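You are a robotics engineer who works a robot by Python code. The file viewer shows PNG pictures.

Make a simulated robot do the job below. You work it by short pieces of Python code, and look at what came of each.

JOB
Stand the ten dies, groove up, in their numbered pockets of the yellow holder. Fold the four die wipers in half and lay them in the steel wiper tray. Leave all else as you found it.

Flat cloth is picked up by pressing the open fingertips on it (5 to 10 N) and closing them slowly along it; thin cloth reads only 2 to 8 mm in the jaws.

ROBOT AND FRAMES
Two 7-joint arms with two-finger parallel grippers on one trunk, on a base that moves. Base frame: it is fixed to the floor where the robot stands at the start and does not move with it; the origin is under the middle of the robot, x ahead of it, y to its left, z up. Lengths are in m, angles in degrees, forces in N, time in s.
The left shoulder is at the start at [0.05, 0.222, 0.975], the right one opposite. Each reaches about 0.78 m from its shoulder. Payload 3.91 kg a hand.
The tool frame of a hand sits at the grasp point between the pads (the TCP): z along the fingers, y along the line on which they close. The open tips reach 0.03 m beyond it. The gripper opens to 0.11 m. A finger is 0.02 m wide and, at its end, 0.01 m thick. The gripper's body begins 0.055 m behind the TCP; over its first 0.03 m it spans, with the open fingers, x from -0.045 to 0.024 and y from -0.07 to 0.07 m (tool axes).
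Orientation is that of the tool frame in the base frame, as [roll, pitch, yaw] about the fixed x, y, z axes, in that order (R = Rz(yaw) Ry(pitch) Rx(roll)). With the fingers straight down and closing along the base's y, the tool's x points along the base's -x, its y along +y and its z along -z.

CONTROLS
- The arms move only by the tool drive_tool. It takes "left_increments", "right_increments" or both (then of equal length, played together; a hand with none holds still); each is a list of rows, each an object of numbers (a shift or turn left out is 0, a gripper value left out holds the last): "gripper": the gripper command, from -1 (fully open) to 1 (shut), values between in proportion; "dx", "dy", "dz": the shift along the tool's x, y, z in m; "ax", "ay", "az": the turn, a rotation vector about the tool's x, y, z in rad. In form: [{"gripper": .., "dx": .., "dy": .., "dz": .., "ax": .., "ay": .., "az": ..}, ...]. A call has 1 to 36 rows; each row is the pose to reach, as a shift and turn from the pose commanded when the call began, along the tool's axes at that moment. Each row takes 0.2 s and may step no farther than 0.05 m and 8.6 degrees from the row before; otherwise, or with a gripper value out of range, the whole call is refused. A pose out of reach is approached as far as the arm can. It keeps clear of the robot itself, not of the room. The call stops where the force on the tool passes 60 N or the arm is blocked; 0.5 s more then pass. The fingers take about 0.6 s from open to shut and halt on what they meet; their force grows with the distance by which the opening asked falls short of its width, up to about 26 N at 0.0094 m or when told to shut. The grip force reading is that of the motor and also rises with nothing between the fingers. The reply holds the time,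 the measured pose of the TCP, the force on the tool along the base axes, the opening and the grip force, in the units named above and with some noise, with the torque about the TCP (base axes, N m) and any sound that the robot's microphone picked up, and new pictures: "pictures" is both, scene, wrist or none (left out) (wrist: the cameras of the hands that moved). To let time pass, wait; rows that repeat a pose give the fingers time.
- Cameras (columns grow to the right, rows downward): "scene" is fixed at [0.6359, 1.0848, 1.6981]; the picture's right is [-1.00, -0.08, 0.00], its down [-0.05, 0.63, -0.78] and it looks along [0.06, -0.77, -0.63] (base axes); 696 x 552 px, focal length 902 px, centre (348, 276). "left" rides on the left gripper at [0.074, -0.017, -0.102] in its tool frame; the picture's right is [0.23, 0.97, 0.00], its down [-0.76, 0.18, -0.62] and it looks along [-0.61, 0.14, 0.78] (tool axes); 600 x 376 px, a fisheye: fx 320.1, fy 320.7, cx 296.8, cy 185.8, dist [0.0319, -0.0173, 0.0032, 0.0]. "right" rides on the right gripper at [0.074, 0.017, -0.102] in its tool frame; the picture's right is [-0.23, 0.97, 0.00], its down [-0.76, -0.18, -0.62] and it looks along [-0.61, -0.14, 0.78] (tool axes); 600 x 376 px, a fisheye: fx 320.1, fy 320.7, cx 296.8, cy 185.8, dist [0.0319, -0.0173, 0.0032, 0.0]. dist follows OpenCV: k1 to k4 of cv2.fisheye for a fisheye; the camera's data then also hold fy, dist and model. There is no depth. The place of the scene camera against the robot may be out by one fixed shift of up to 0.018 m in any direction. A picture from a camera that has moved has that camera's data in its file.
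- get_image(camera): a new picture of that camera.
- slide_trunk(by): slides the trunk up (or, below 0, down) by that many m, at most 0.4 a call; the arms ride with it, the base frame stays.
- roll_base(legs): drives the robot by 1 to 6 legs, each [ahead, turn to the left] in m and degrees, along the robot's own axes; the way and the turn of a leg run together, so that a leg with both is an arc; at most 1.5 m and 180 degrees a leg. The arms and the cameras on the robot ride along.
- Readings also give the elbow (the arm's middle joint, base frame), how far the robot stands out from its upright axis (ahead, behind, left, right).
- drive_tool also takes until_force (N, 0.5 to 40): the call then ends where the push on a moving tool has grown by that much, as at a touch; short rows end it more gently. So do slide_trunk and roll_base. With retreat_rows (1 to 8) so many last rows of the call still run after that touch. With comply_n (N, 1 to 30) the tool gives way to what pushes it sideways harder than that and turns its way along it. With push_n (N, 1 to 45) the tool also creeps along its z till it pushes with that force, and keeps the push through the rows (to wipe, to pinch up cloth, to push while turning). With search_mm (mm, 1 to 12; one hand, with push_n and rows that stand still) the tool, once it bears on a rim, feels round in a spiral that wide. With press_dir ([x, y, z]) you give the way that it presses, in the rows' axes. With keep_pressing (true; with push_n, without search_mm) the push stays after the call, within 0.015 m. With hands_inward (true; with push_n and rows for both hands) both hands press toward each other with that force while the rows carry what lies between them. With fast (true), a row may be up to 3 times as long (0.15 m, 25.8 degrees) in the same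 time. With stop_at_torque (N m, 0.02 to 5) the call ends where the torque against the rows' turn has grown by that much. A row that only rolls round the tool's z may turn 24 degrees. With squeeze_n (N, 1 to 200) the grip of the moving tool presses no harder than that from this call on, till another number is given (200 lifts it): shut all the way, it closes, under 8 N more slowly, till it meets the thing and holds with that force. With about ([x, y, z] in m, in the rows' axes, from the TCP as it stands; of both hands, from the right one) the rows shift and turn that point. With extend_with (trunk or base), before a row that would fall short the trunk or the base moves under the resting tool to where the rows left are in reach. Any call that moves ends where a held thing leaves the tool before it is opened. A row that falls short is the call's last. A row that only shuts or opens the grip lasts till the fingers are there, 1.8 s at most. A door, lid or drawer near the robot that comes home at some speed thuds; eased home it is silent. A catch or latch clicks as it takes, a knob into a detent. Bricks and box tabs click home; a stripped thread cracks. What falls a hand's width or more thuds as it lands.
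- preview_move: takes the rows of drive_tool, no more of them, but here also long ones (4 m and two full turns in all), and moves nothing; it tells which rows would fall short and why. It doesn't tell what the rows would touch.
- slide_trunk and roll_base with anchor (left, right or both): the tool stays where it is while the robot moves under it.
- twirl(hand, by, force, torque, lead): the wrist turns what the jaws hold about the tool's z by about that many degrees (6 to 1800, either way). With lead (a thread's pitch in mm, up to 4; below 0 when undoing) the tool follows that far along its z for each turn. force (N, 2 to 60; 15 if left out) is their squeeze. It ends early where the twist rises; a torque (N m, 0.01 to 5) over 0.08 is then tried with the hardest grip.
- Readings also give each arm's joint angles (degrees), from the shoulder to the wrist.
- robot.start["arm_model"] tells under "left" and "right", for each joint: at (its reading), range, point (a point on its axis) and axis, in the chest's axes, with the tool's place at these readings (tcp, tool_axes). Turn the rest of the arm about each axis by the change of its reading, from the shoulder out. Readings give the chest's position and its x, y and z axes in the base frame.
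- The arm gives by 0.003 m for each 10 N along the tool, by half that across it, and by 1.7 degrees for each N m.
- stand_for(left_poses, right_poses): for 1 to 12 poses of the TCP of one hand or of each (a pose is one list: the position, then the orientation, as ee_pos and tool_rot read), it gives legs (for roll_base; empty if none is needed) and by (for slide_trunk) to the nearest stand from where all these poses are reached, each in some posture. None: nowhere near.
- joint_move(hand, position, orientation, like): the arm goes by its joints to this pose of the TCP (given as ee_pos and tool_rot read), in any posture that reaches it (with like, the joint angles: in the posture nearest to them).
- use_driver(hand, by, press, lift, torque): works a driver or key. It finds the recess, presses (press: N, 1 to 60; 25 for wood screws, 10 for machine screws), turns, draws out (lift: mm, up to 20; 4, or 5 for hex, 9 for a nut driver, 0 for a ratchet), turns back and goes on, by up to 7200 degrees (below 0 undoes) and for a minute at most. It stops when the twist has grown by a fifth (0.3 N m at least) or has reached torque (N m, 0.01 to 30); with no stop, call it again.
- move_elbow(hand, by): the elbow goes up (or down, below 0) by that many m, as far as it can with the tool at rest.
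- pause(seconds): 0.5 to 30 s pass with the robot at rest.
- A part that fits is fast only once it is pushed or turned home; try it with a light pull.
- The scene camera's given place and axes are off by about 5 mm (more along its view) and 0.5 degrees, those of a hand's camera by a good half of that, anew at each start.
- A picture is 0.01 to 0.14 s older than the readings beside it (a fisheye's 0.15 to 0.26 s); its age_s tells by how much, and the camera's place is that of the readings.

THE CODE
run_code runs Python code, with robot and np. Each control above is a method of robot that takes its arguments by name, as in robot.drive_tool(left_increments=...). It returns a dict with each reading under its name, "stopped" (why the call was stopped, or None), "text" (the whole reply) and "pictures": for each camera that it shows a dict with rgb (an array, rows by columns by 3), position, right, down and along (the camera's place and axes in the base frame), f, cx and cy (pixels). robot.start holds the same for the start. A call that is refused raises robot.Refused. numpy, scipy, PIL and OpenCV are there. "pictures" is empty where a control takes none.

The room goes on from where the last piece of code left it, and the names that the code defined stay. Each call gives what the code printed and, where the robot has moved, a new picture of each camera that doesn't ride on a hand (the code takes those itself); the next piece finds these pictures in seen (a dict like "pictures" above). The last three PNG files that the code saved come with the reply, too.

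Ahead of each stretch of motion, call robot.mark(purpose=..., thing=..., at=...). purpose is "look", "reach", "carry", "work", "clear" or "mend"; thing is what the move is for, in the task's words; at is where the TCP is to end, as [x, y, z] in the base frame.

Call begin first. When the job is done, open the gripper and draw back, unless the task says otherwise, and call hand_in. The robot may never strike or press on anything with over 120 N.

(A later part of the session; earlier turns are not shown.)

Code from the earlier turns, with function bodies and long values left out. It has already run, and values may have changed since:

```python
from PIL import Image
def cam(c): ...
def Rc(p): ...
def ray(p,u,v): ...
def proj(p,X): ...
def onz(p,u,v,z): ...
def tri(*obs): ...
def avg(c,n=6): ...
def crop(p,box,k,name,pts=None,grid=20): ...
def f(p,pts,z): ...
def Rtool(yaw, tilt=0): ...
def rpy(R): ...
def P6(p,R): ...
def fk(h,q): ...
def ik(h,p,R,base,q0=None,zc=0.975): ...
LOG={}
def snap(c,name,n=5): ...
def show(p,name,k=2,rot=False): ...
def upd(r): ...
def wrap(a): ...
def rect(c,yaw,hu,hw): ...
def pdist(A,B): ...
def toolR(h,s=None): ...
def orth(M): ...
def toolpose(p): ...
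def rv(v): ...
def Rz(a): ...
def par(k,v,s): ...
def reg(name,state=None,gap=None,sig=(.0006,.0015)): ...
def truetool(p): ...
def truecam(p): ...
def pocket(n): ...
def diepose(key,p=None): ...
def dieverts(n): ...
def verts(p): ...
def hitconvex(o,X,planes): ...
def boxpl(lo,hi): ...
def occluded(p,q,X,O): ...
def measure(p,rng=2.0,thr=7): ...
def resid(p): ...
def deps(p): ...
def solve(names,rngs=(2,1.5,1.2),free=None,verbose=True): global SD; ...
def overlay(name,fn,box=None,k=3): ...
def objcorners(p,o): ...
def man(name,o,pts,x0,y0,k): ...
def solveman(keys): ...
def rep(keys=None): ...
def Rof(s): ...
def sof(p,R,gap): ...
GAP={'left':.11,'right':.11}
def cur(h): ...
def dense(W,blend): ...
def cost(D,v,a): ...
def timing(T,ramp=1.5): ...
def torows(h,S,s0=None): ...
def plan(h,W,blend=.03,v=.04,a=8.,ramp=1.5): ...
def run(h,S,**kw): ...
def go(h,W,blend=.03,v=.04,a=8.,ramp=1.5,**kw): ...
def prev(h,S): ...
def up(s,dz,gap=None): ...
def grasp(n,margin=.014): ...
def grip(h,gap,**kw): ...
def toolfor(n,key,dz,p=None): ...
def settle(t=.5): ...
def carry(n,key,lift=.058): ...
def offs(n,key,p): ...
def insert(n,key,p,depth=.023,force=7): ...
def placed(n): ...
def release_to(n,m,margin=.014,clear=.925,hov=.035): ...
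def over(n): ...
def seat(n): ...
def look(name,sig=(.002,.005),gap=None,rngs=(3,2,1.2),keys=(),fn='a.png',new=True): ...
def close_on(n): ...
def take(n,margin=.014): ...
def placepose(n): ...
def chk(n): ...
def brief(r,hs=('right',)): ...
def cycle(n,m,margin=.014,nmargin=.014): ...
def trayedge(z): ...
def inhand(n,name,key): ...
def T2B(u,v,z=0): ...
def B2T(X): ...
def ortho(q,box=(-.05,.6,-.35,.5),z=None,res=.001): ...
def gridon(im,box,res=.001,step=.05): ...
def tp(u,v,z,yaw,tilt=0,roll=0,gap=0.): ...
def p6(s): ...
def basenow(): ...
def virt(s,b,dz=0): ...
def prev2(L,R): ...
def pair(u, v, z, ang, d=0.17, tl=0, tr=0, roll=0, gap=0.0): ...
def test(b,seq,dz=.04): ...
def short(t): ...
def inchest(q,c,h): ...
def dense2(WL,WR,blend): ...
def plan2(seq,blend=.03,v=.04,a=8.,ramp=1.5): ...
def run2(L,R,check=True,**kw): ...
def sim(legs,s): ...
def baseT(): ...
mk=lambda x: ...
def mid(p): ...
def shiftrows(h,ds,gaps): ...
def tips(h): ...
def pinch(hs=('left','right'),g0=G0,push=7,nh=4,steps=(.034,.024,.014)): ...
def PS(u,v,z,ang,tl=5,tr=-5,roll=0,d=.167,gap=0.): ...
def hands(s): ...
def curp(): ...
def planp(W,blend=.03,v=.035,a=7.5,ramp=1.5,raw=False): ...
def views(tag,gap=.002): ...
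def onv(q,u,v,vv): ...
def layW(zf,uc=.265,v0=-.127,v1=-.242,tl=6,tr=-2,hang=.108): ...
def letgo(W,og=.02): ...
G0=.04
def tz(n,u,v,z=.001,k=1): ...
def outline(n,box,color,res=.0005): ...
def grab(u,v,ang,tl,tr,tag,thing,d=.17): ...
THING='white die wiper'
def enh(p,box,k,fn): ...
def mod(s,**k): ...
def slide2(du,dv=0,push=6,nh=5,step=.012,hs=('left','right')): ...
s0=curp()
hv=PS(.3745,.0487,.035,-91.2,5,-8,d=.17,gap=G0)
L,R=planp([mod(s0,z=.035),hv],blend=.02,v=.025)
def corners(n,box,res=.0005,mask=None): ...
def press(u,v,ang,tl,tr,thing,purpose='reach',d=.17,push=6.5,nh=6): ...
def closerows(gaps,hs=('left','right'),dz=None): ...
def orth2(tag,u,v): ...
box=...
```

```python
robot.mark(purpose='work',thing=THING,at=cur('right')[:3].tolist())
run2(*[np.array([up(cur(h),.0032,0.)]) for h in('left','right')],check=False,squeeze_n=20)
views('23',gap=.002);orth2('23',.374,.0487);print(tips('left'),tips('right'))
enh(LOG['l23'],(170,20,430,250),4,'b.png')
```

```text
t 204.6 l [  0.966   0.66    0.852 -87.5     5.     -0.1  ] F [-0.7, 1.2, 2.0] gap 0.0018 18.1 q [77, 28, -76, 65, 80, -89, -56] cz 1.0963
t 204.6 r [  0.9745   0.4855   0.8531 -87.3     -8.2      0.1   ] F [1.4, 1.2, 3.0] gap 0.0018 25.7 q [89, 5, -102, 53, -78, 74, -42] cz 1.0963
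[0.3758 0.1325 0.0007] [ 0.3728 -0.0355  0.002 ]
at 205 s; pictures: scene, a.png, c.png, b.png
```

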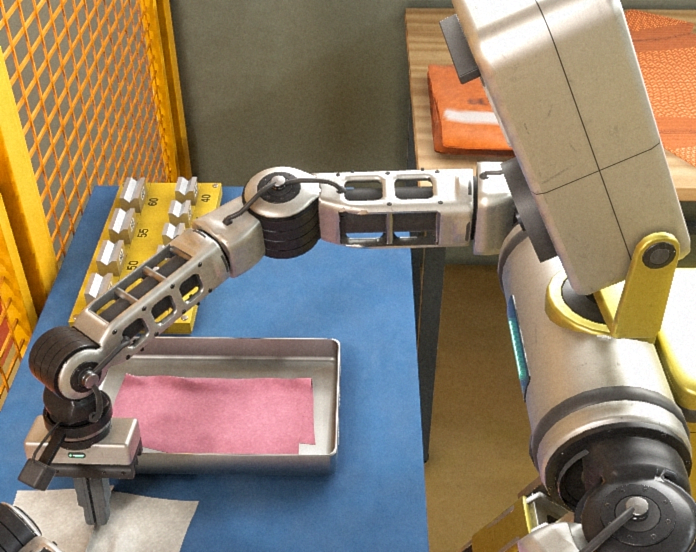

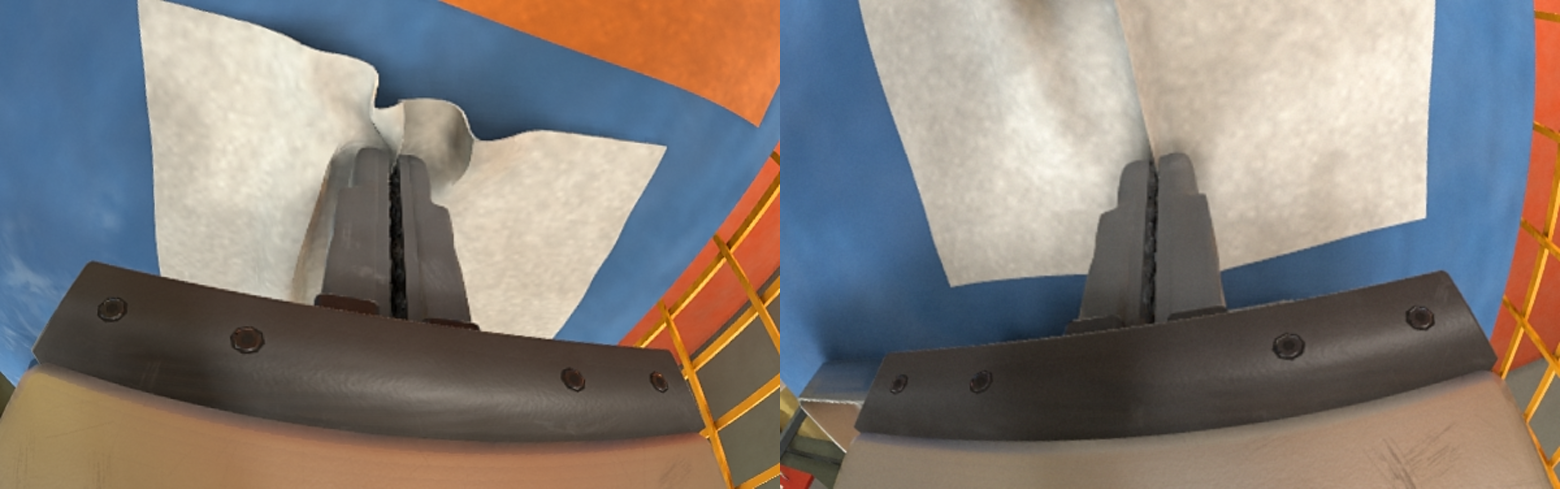

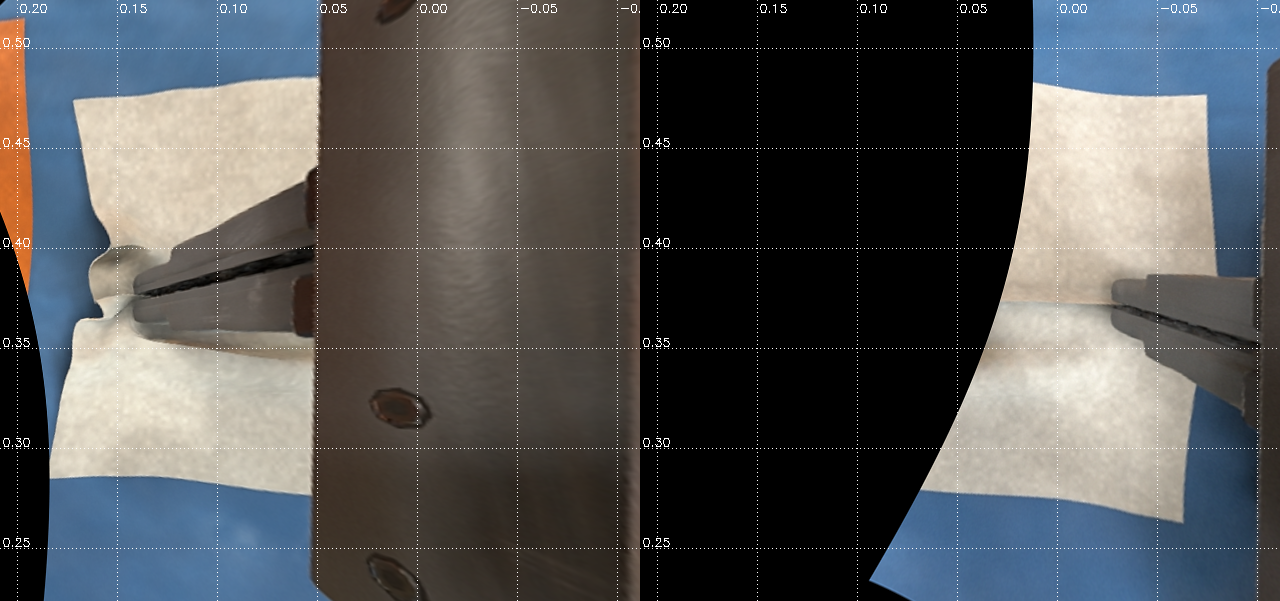

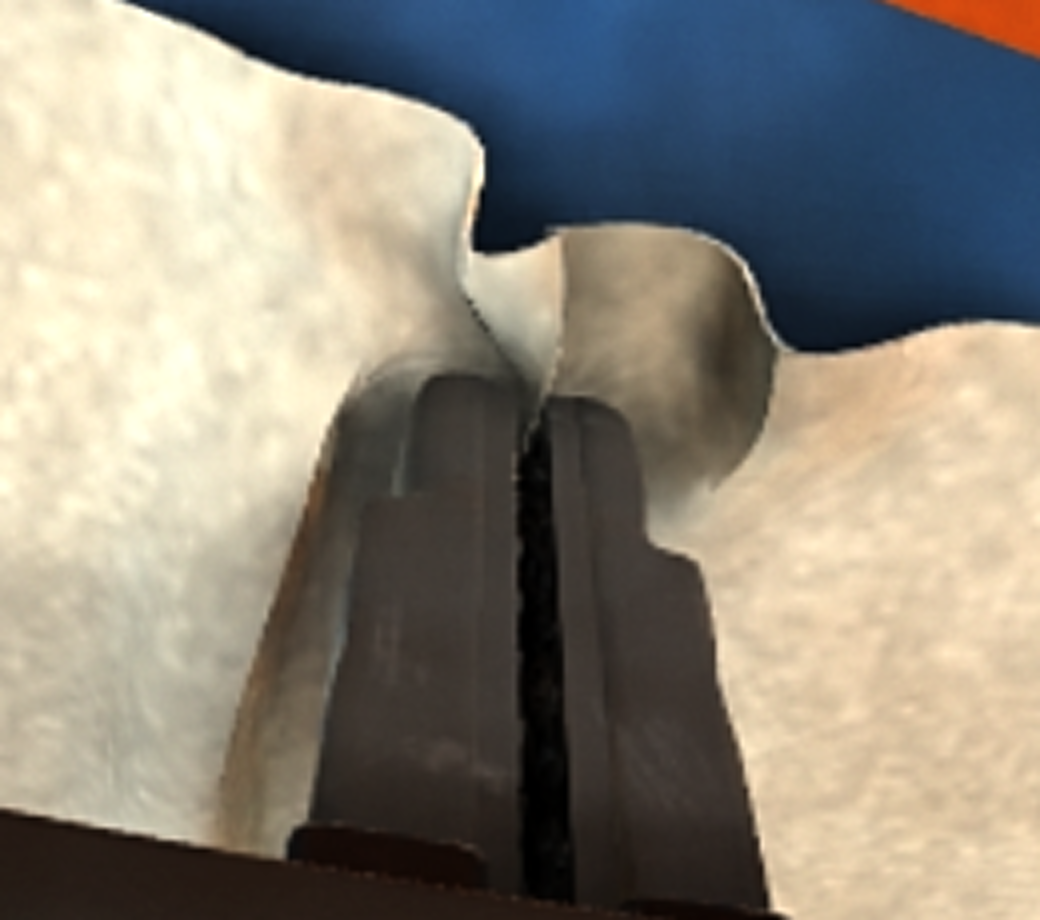

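```python
s0=curp();print(s0)
W=[mod(s0,z=.15,u=s0[0]-.015,roll=0),PS(.265,-.10,.165,0,tl=8,tr=-2,d=s0[7])]
L,R=planp(W,blend=.04);print(len(L))
robot.mark(purpose='work',thing=THING,at=R[-1][:3].tolist())
run2(L,R);views('24')
```

```text
[  0.3743   0.0485   0.0014 -91.0203   5.      -8.2      0.       0.168    0.    ]
18
t 208.7 l [0.7832 0.4128 1.0155 3.6    8.2    0.1   ] F [1.6, 0.2, 0.7] gap 0.0018 17.9 q [102, 4, -81, 98, 95, -99, 94] cz 1.0952
t 208.7 r [ 0.9561  0.4244  1.0153  3.8    -2.4    -0.3   ] F [-0.1, 0.1, -0.6] gap 0.0018 26.1 q [104, 12, -92, 60, -77, 99, -130] cz 1.0952
at 209 s; pictures: scene, a.png, b.png
```

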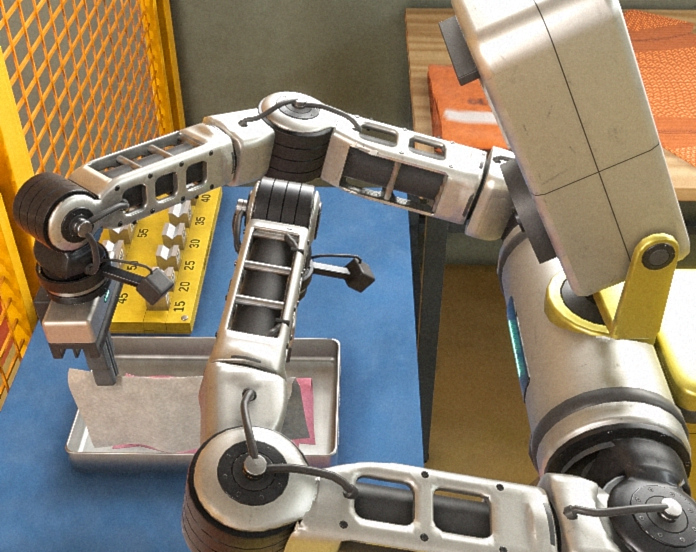

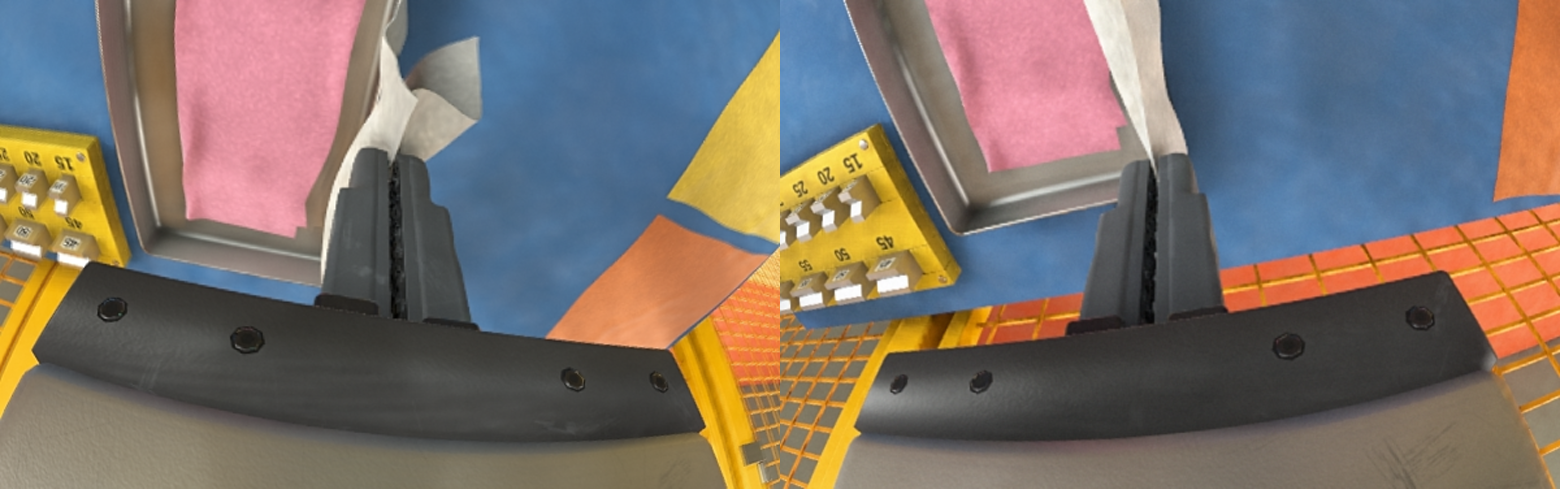

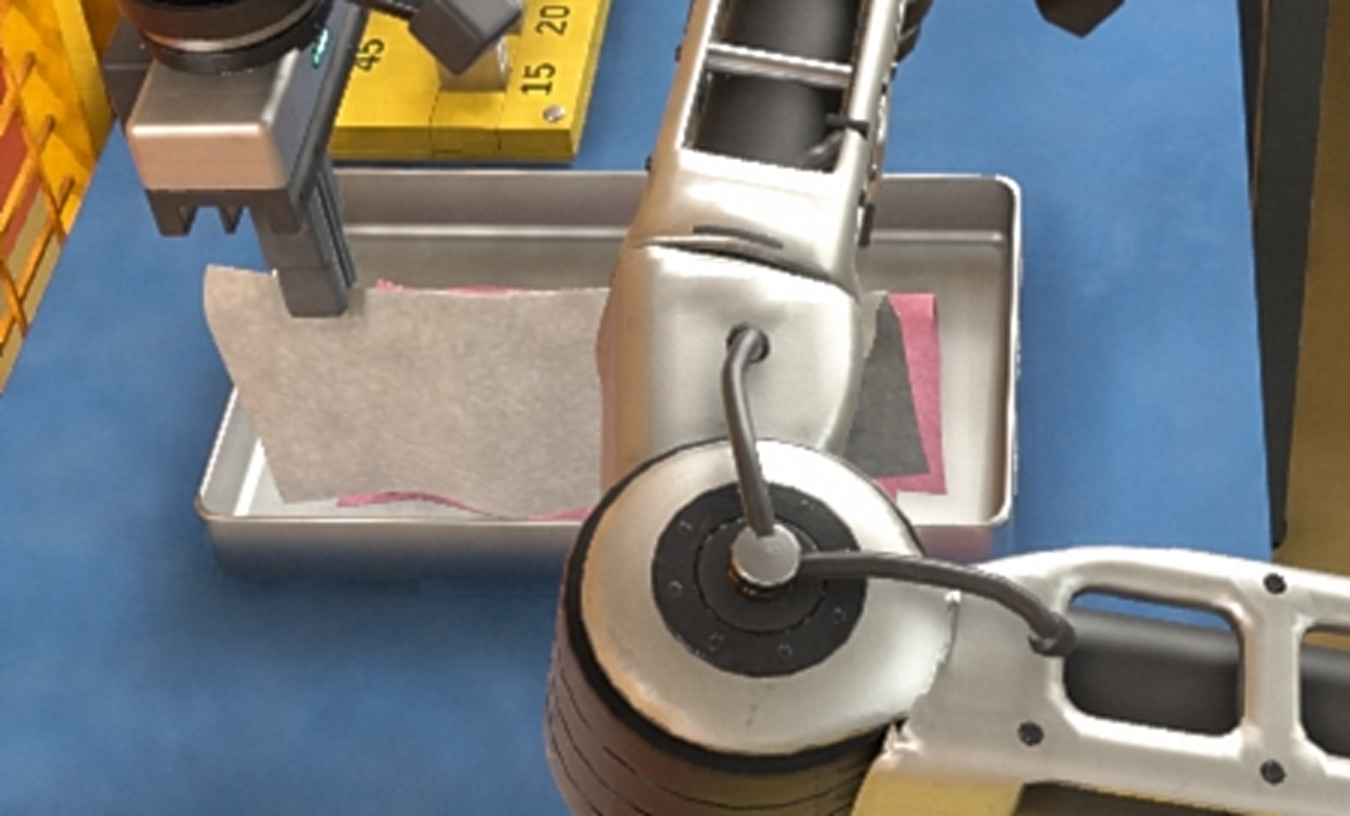

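```python
d_=curp()[7]
W=[mod(w,d=d_) for w in layW(.006,uc=.266,v0=-.130,v1=-.241,hang=.11)]
L,R=planp(W,blend=.03,v=.018);print(len(L))
robot.mark(purpose='carry',thing=THING,at=R[-1][:3].tolist())
r=run2(L,R)
if r: views('25');print(curp())
```

```text
14
t 212.7 l [ 0.796   0.2722  0.8627  4.5     6.1    -0.2   ] F [0.7, -0.1, 2.2] gap 0.0018 17.7 q [79, -24, -88, 65, 72, -91, 88] cz 1.0968
t 212.7 r [ 0.9674  0.2833  0.8625  3.6    -2.     -0.2   ] F [-1.8, 0.6, -0.6] gap 0.0018 26.3 q [90, 34, -100, 74, -86, 83, -139] cz 1.0968
[ 0.2672 -0.2407  0.0113 -0.1586  6.1    -2.     -0.2     0.1677  0.    ]
at 213 s; pictures: scene, a.png, b.png
```

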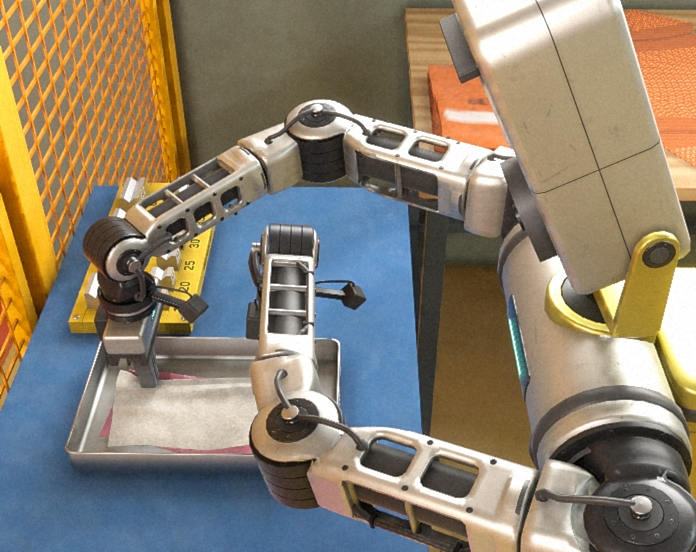

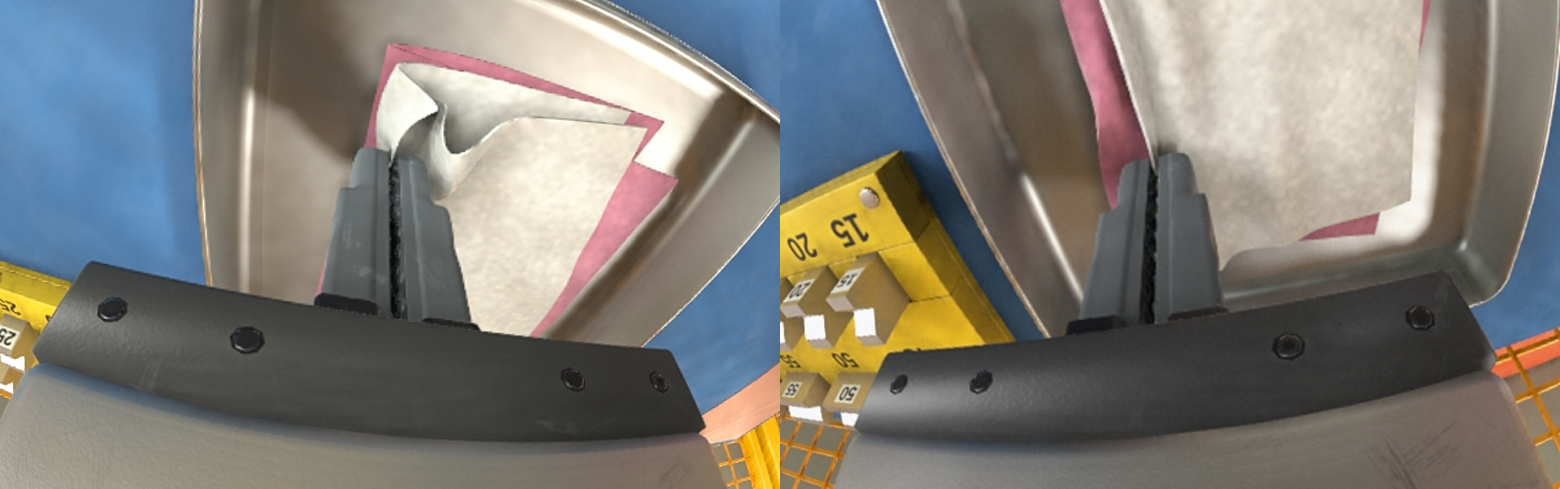

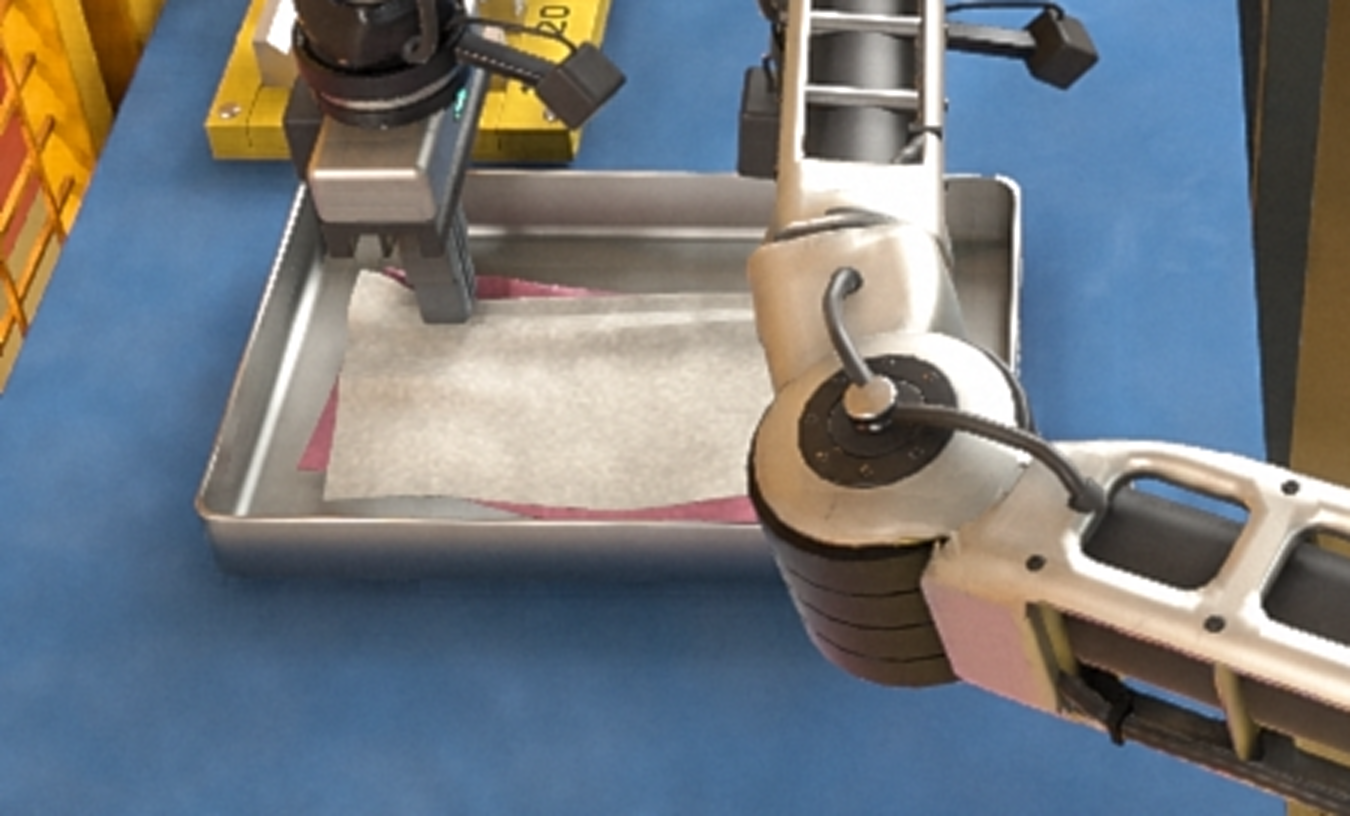

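```python
letgo(None)
s0=curp()
L,R=planp([mod(s0,z=.06,v=s0[1]+.002,gap=.024),PS(.262,-.19,.11,0,6,-2,d=.17,gap=.03)],blend=.025)
robot.mark(purpose='clear',thing=THING,at=R[-1][:3].tolist())
run2(L,R);views('26',gap=.03)
enh(LOG['l26'],(100,0,400,250),4,'c.png')
```

```text
t 213.4 l [ 0.7959  0.2722  0.8647  4.4     6.1    -0.2   ] F [-0.2, 0.2, 2.3] gap 0.0198 0.1 q [80, -24, -88, 65, 72, -91, 88] cz 1.0967
t 213.4 r [ 0.9674  0.2831  0.8643  3.6    -2.      0.3   ] F [-0.2, 0.3, -0.3] gap 0.0198 0.1 q [91, 34, -99, 74, -86, 83, -140] cz 1.0967
t 214.7 l [ 0.7859  0.3211  0.9614  3.6     5.8    -0.    ] F [0.2, -0.7, 1.8] gap 0.0298 0.1 q [93, -14, -81, 80, 85, -99, 92] cz 1.0917
t 214.7 r [ 0.9584  0.3341  0.9614  4.1    -1.8    -0.2   ] F [-0.7, 0.6, -0.9] gap 0.0298 0.0 q [100, 28, -95, 74, -80, 94, -134] cz 1.0917
at 215 s; pictures: scene, a.png, b.png, c.png
```

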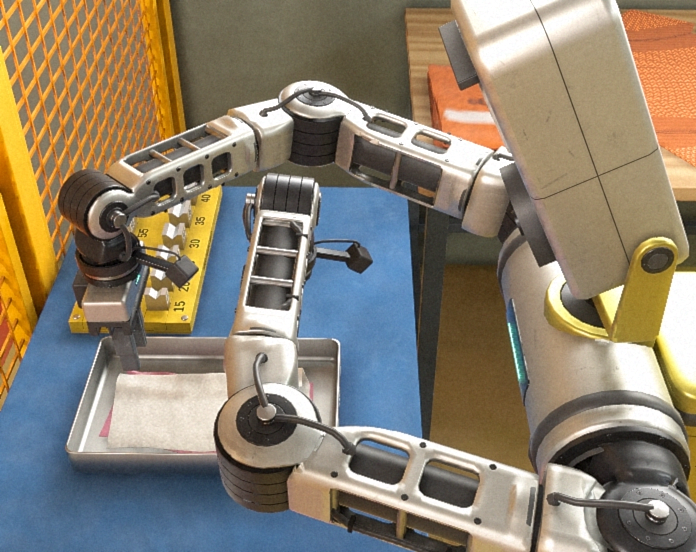

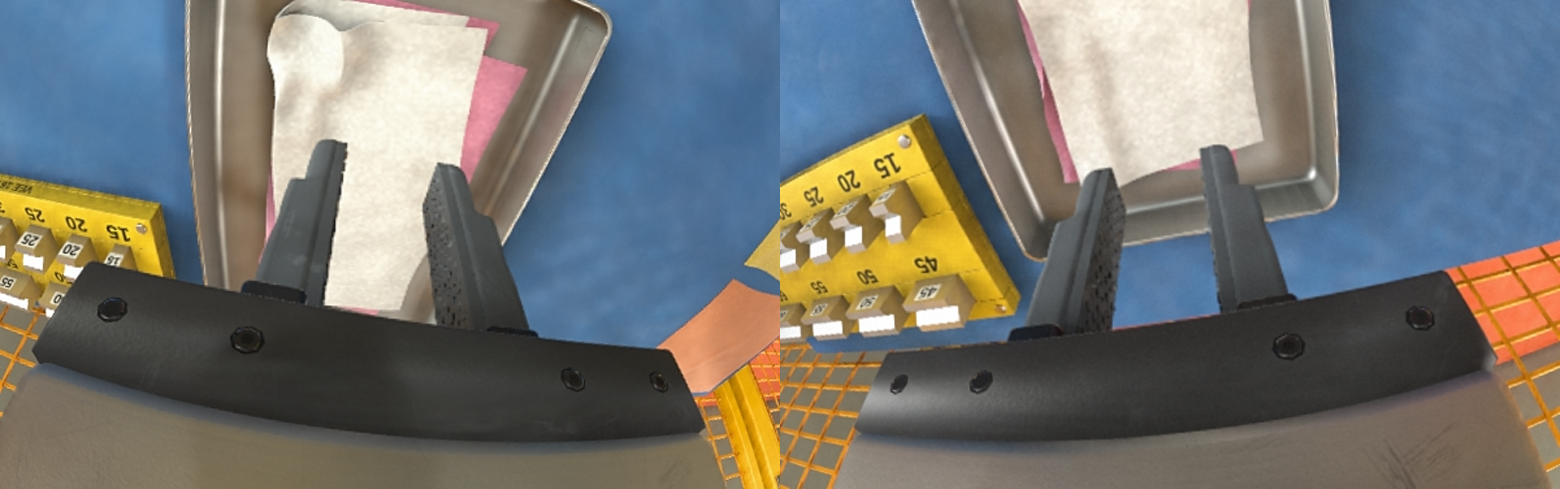

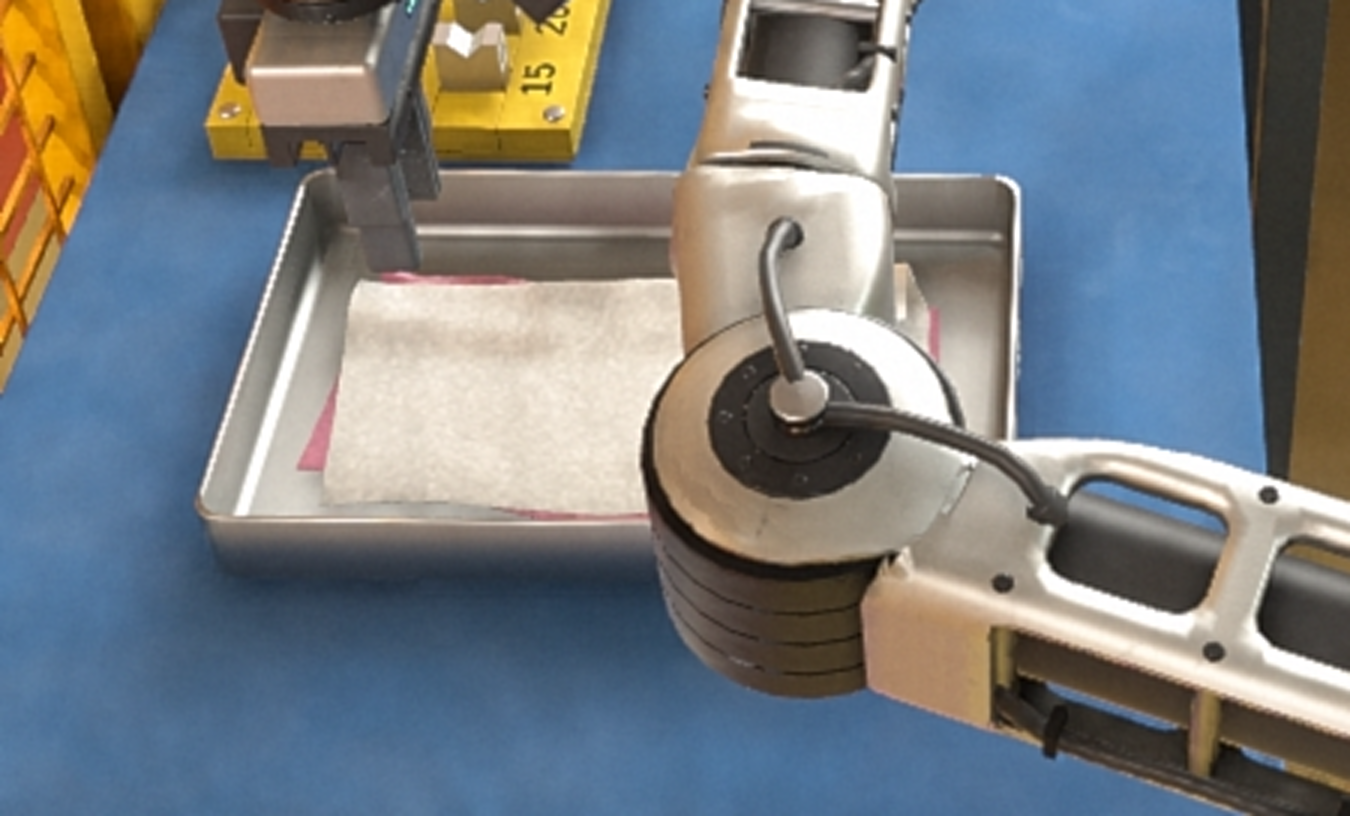

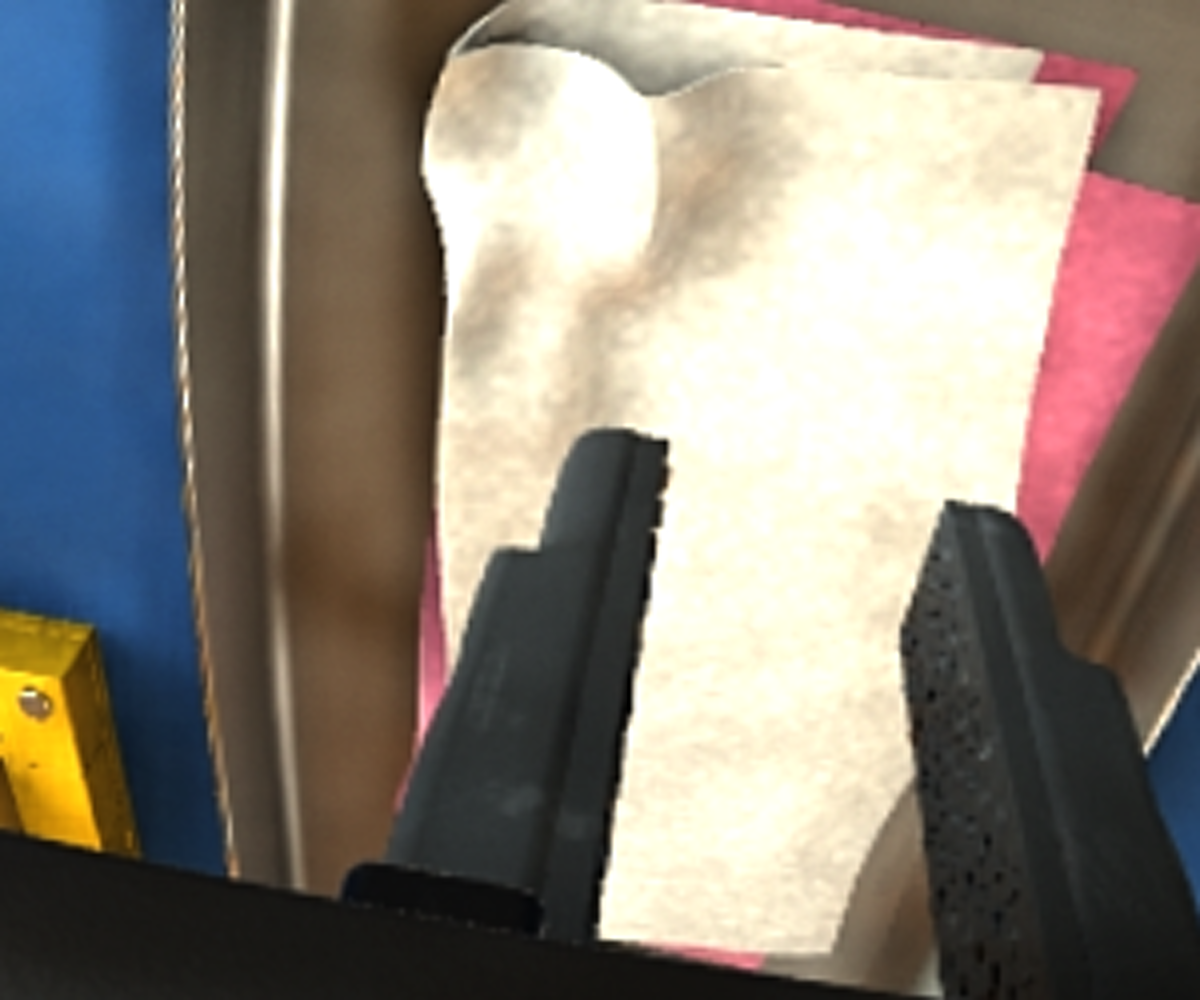

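```python
THING='yellow die wiper';G0=.046
b=baseT();BY=(b[0],b[1],17.)
def rotP(s,a,b):
    s=s.copy(); s[:2]=b[:2]+Rz(a)[:2,:2]@(s[:2]-b[:2]); s[3]+=a; return s
hv=PS(.132,.321,.08,-91.2,5,-6,d=.17,gap=G0); pre=rotP(hv,b[2]-BY[2],b);print(b,pre)
L,R=planp([pre]);print(len(L))
lo=hands(rotP(mod(hv,z=0),b[2]-BY[2],b));print(prev2(np.vstack([L,lo[0]]),np.vstack([R,lo[1]])))
robot.mark(purpose='reach',thing=THING,at=hands(mod(hv,z=0))[1][:3].tolist())
r=run2(L,R)
if r and not r['stopped']:
    r=upd(robot.roll_base(legs=[[0,float(BY[2]-b[2])]]));brief(r,('left','right'));print(baseT(),curp())
    views('27',gap=G0)
    box=(-.02,.55,.17,.47)
    Image.fromarray(np.hstack([gridon(ortho(truecam(LOG[n]),box,res=.0006)[0],box,res=.0006) for n in('l27','r27')])).save('c.png')
```

```text
[-0.1818 -0.0409  0.4569] [   0.2221    0.2167    0.08   -107.7431    5.       -6.        0.        0.17      0.046 ]
17
every row is in reach
t 218.7 l [   0.8282    0.816     0.9314 -103.8       4.9      -0.2   ] F [-0.1, 1.3, -0.5] gap 0.0458 0.1 q [81, 66, -73, 99, 93, -98, -75] cz 1.0907
t 218.7 r [   0.7858    0.6459    0.93   -103.9      -6.       -0.1   ] F [-0.2, 0.1, -1.0] gap 0.0468 0.0 q [102, -14, -98, 73, -77, 78, 14] cz 1.0907
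t 220.1 l [  0.7062   0.917    0.9313 -87.2      5.      -0.1   ] F [0.5, 0.4, 2.2] gap 0.0458 0.0 q [81, 66, -73, 99, 93, -98, -75] cz 1.0907
t 220.1 r [  0.7137   0.742    0.93   -87.2     -6.      -0.1   ] F [-0.1, 1.0, 0.7] gap 0.0468 0.1 q [102, -14, -98, 73, -77, 78, 14] cz 1.0907
[-0.1815 -0.041  17.1332] [  0.1318   0.3216   0.0794 -91.4073   5.      -6.      -0.1      0.1696   0.046 ]
at 220 s; pictures: scene, a.png, b.png, c.png
```

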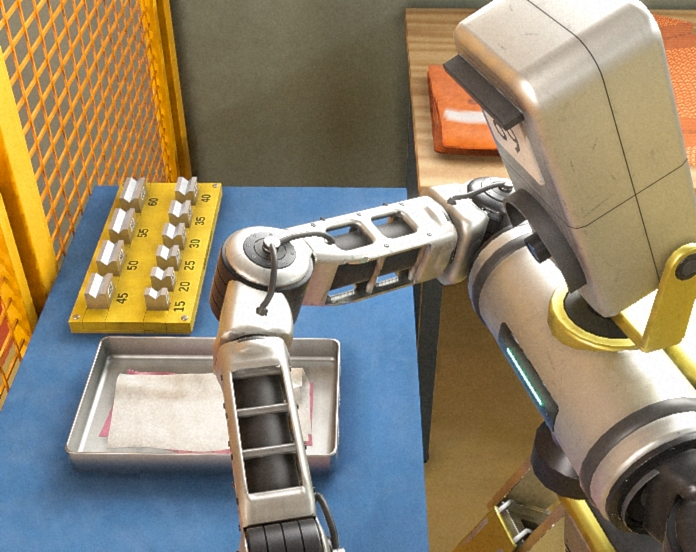

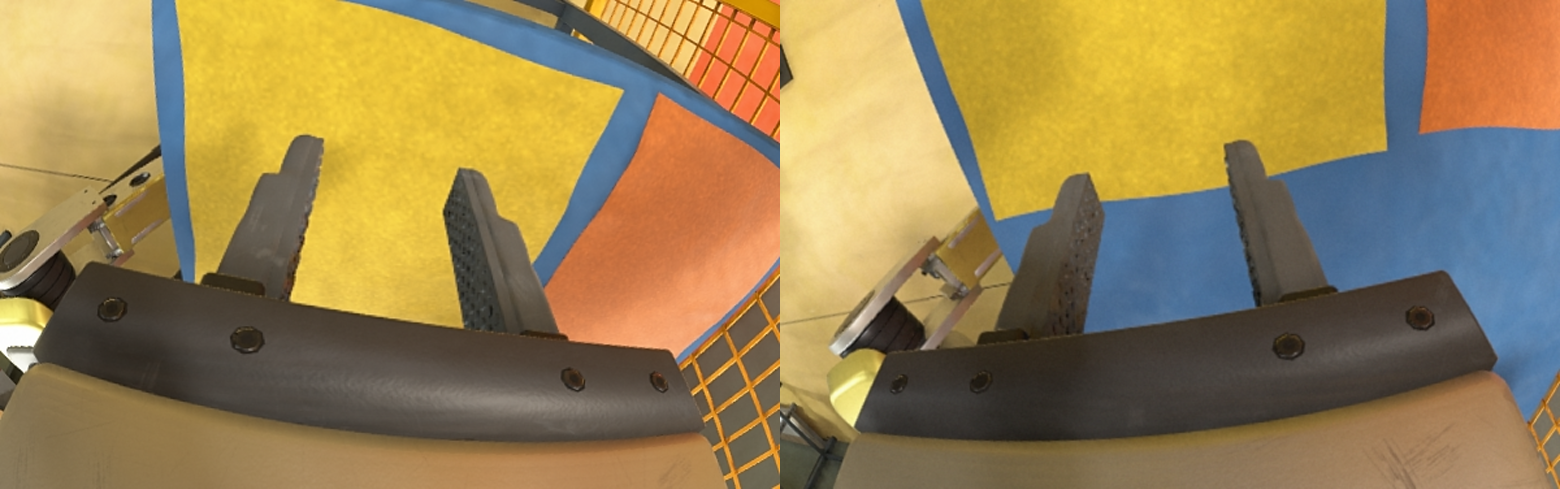

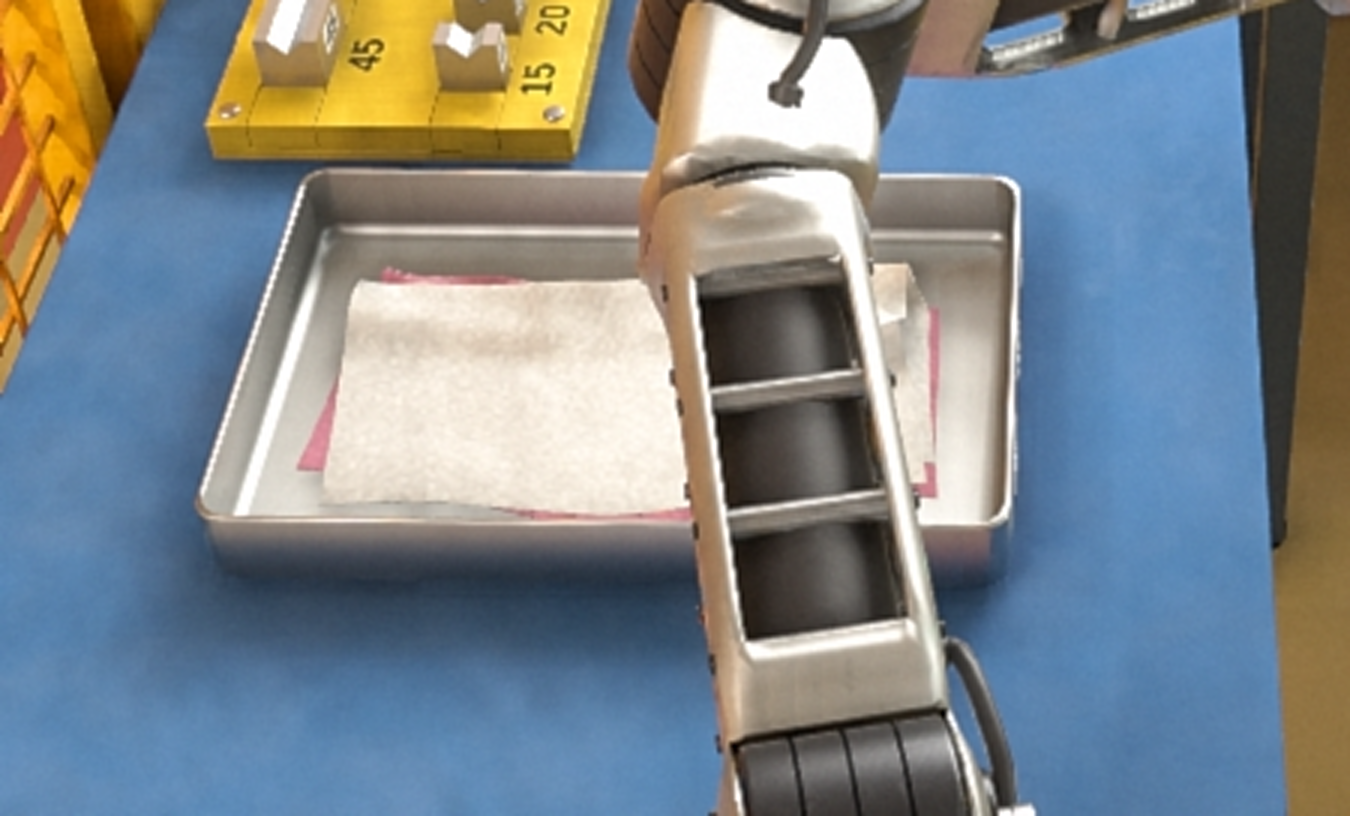

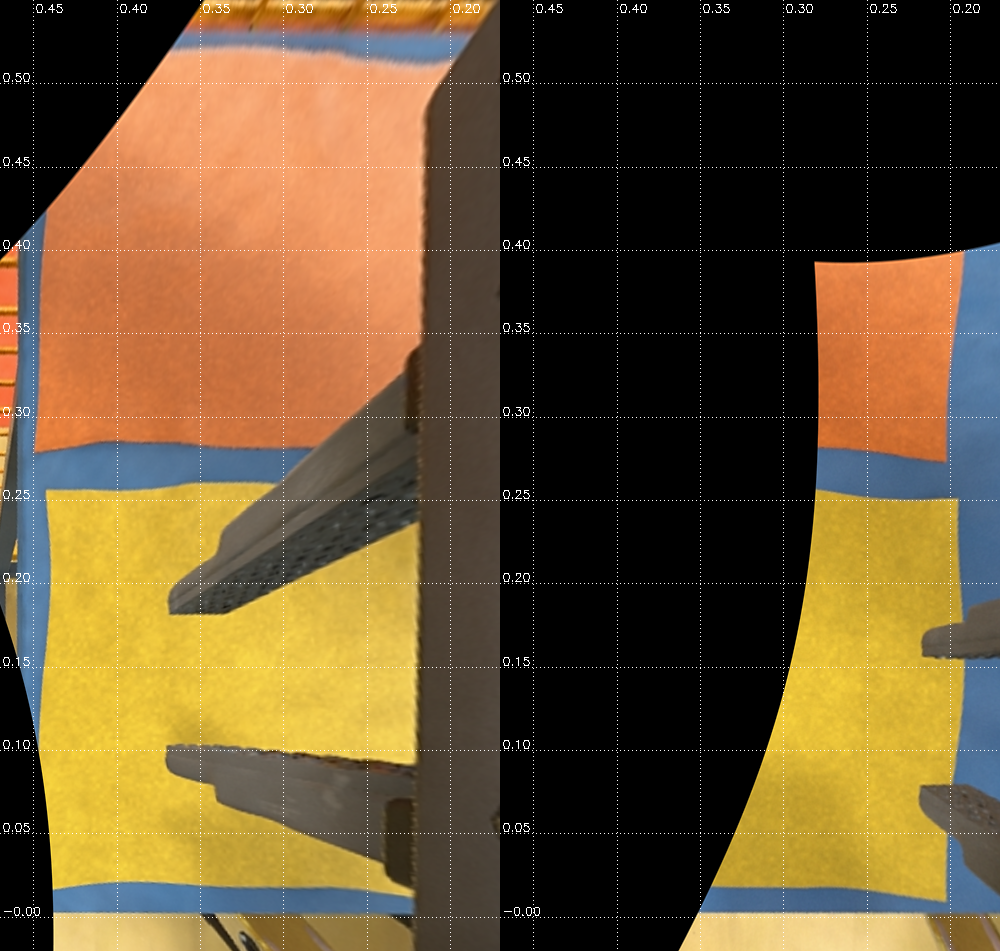

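```python
if press(.1335,.322,-91.3,5,-6,THING):
    robot.mark(purpose='work',thing=THING,at=cur('right')[:3].tolist())
    closerows([.040,.034,.028,.022,.015])
    views('28',gap=.015);orth2('28',.1335,.322)
```

```text
t 221.6 l [  0.7072   0.9176   0.8543 -87.1      5.      -0.2   ] F [0.5, 0.0, -0.3] gap 0.0458 0.1 q [72, 66, -76, 98, 87, -88, -77] cz 1.0908
t 221.6 r [  0.7154   0.7423   0.8541 -87.2     -6.      -0.1   ] F [1.4, 1.4, 2.7] gap 0.0468 0.1 q [94, -15, -104, 72, -82, 71, 14] cz 1.0908
t 222.9 l [  0.7072   0.9176   0.8518 -87.1      4.8      0.    ] F [-0.4, 1.2, 6.3] gap 0.0458 0.1 q [72, 66, -76, 98, 87, -87, -77] cz 1.0908
t 222.9 r [  0.7151   0.7425   0.852  -87.5     -6.1     -0.    ] F [1.0, 1.3, 6.0] gap 0.0452 0.0 q [94, -15, -105, 72, -83, 70, 14] cz 1.0908
[0.135  0.407  0.0005] [0.1312 0.2373 0.0008]
t 225.1 l [  0.7067   0.9174   0.8518 -87.7      4.6      0.2   ] F [-0.9, 0.3, 8.0] gap 0.0136 1.9 q [72, 66, -76, 98, 87, -87, -77] cz 1.0908
t 225.1 r [  0.7145   0.743    0.852  -87.4     -5.9      0.1   ] F [1.1, 0.6, 8.0] gap 0.0156 1.3 q [94, -15, -105, 72, -83, 71, 14] cz 1.0908
at 225 s; pictures: scene, a.png, b.png, c.png
```

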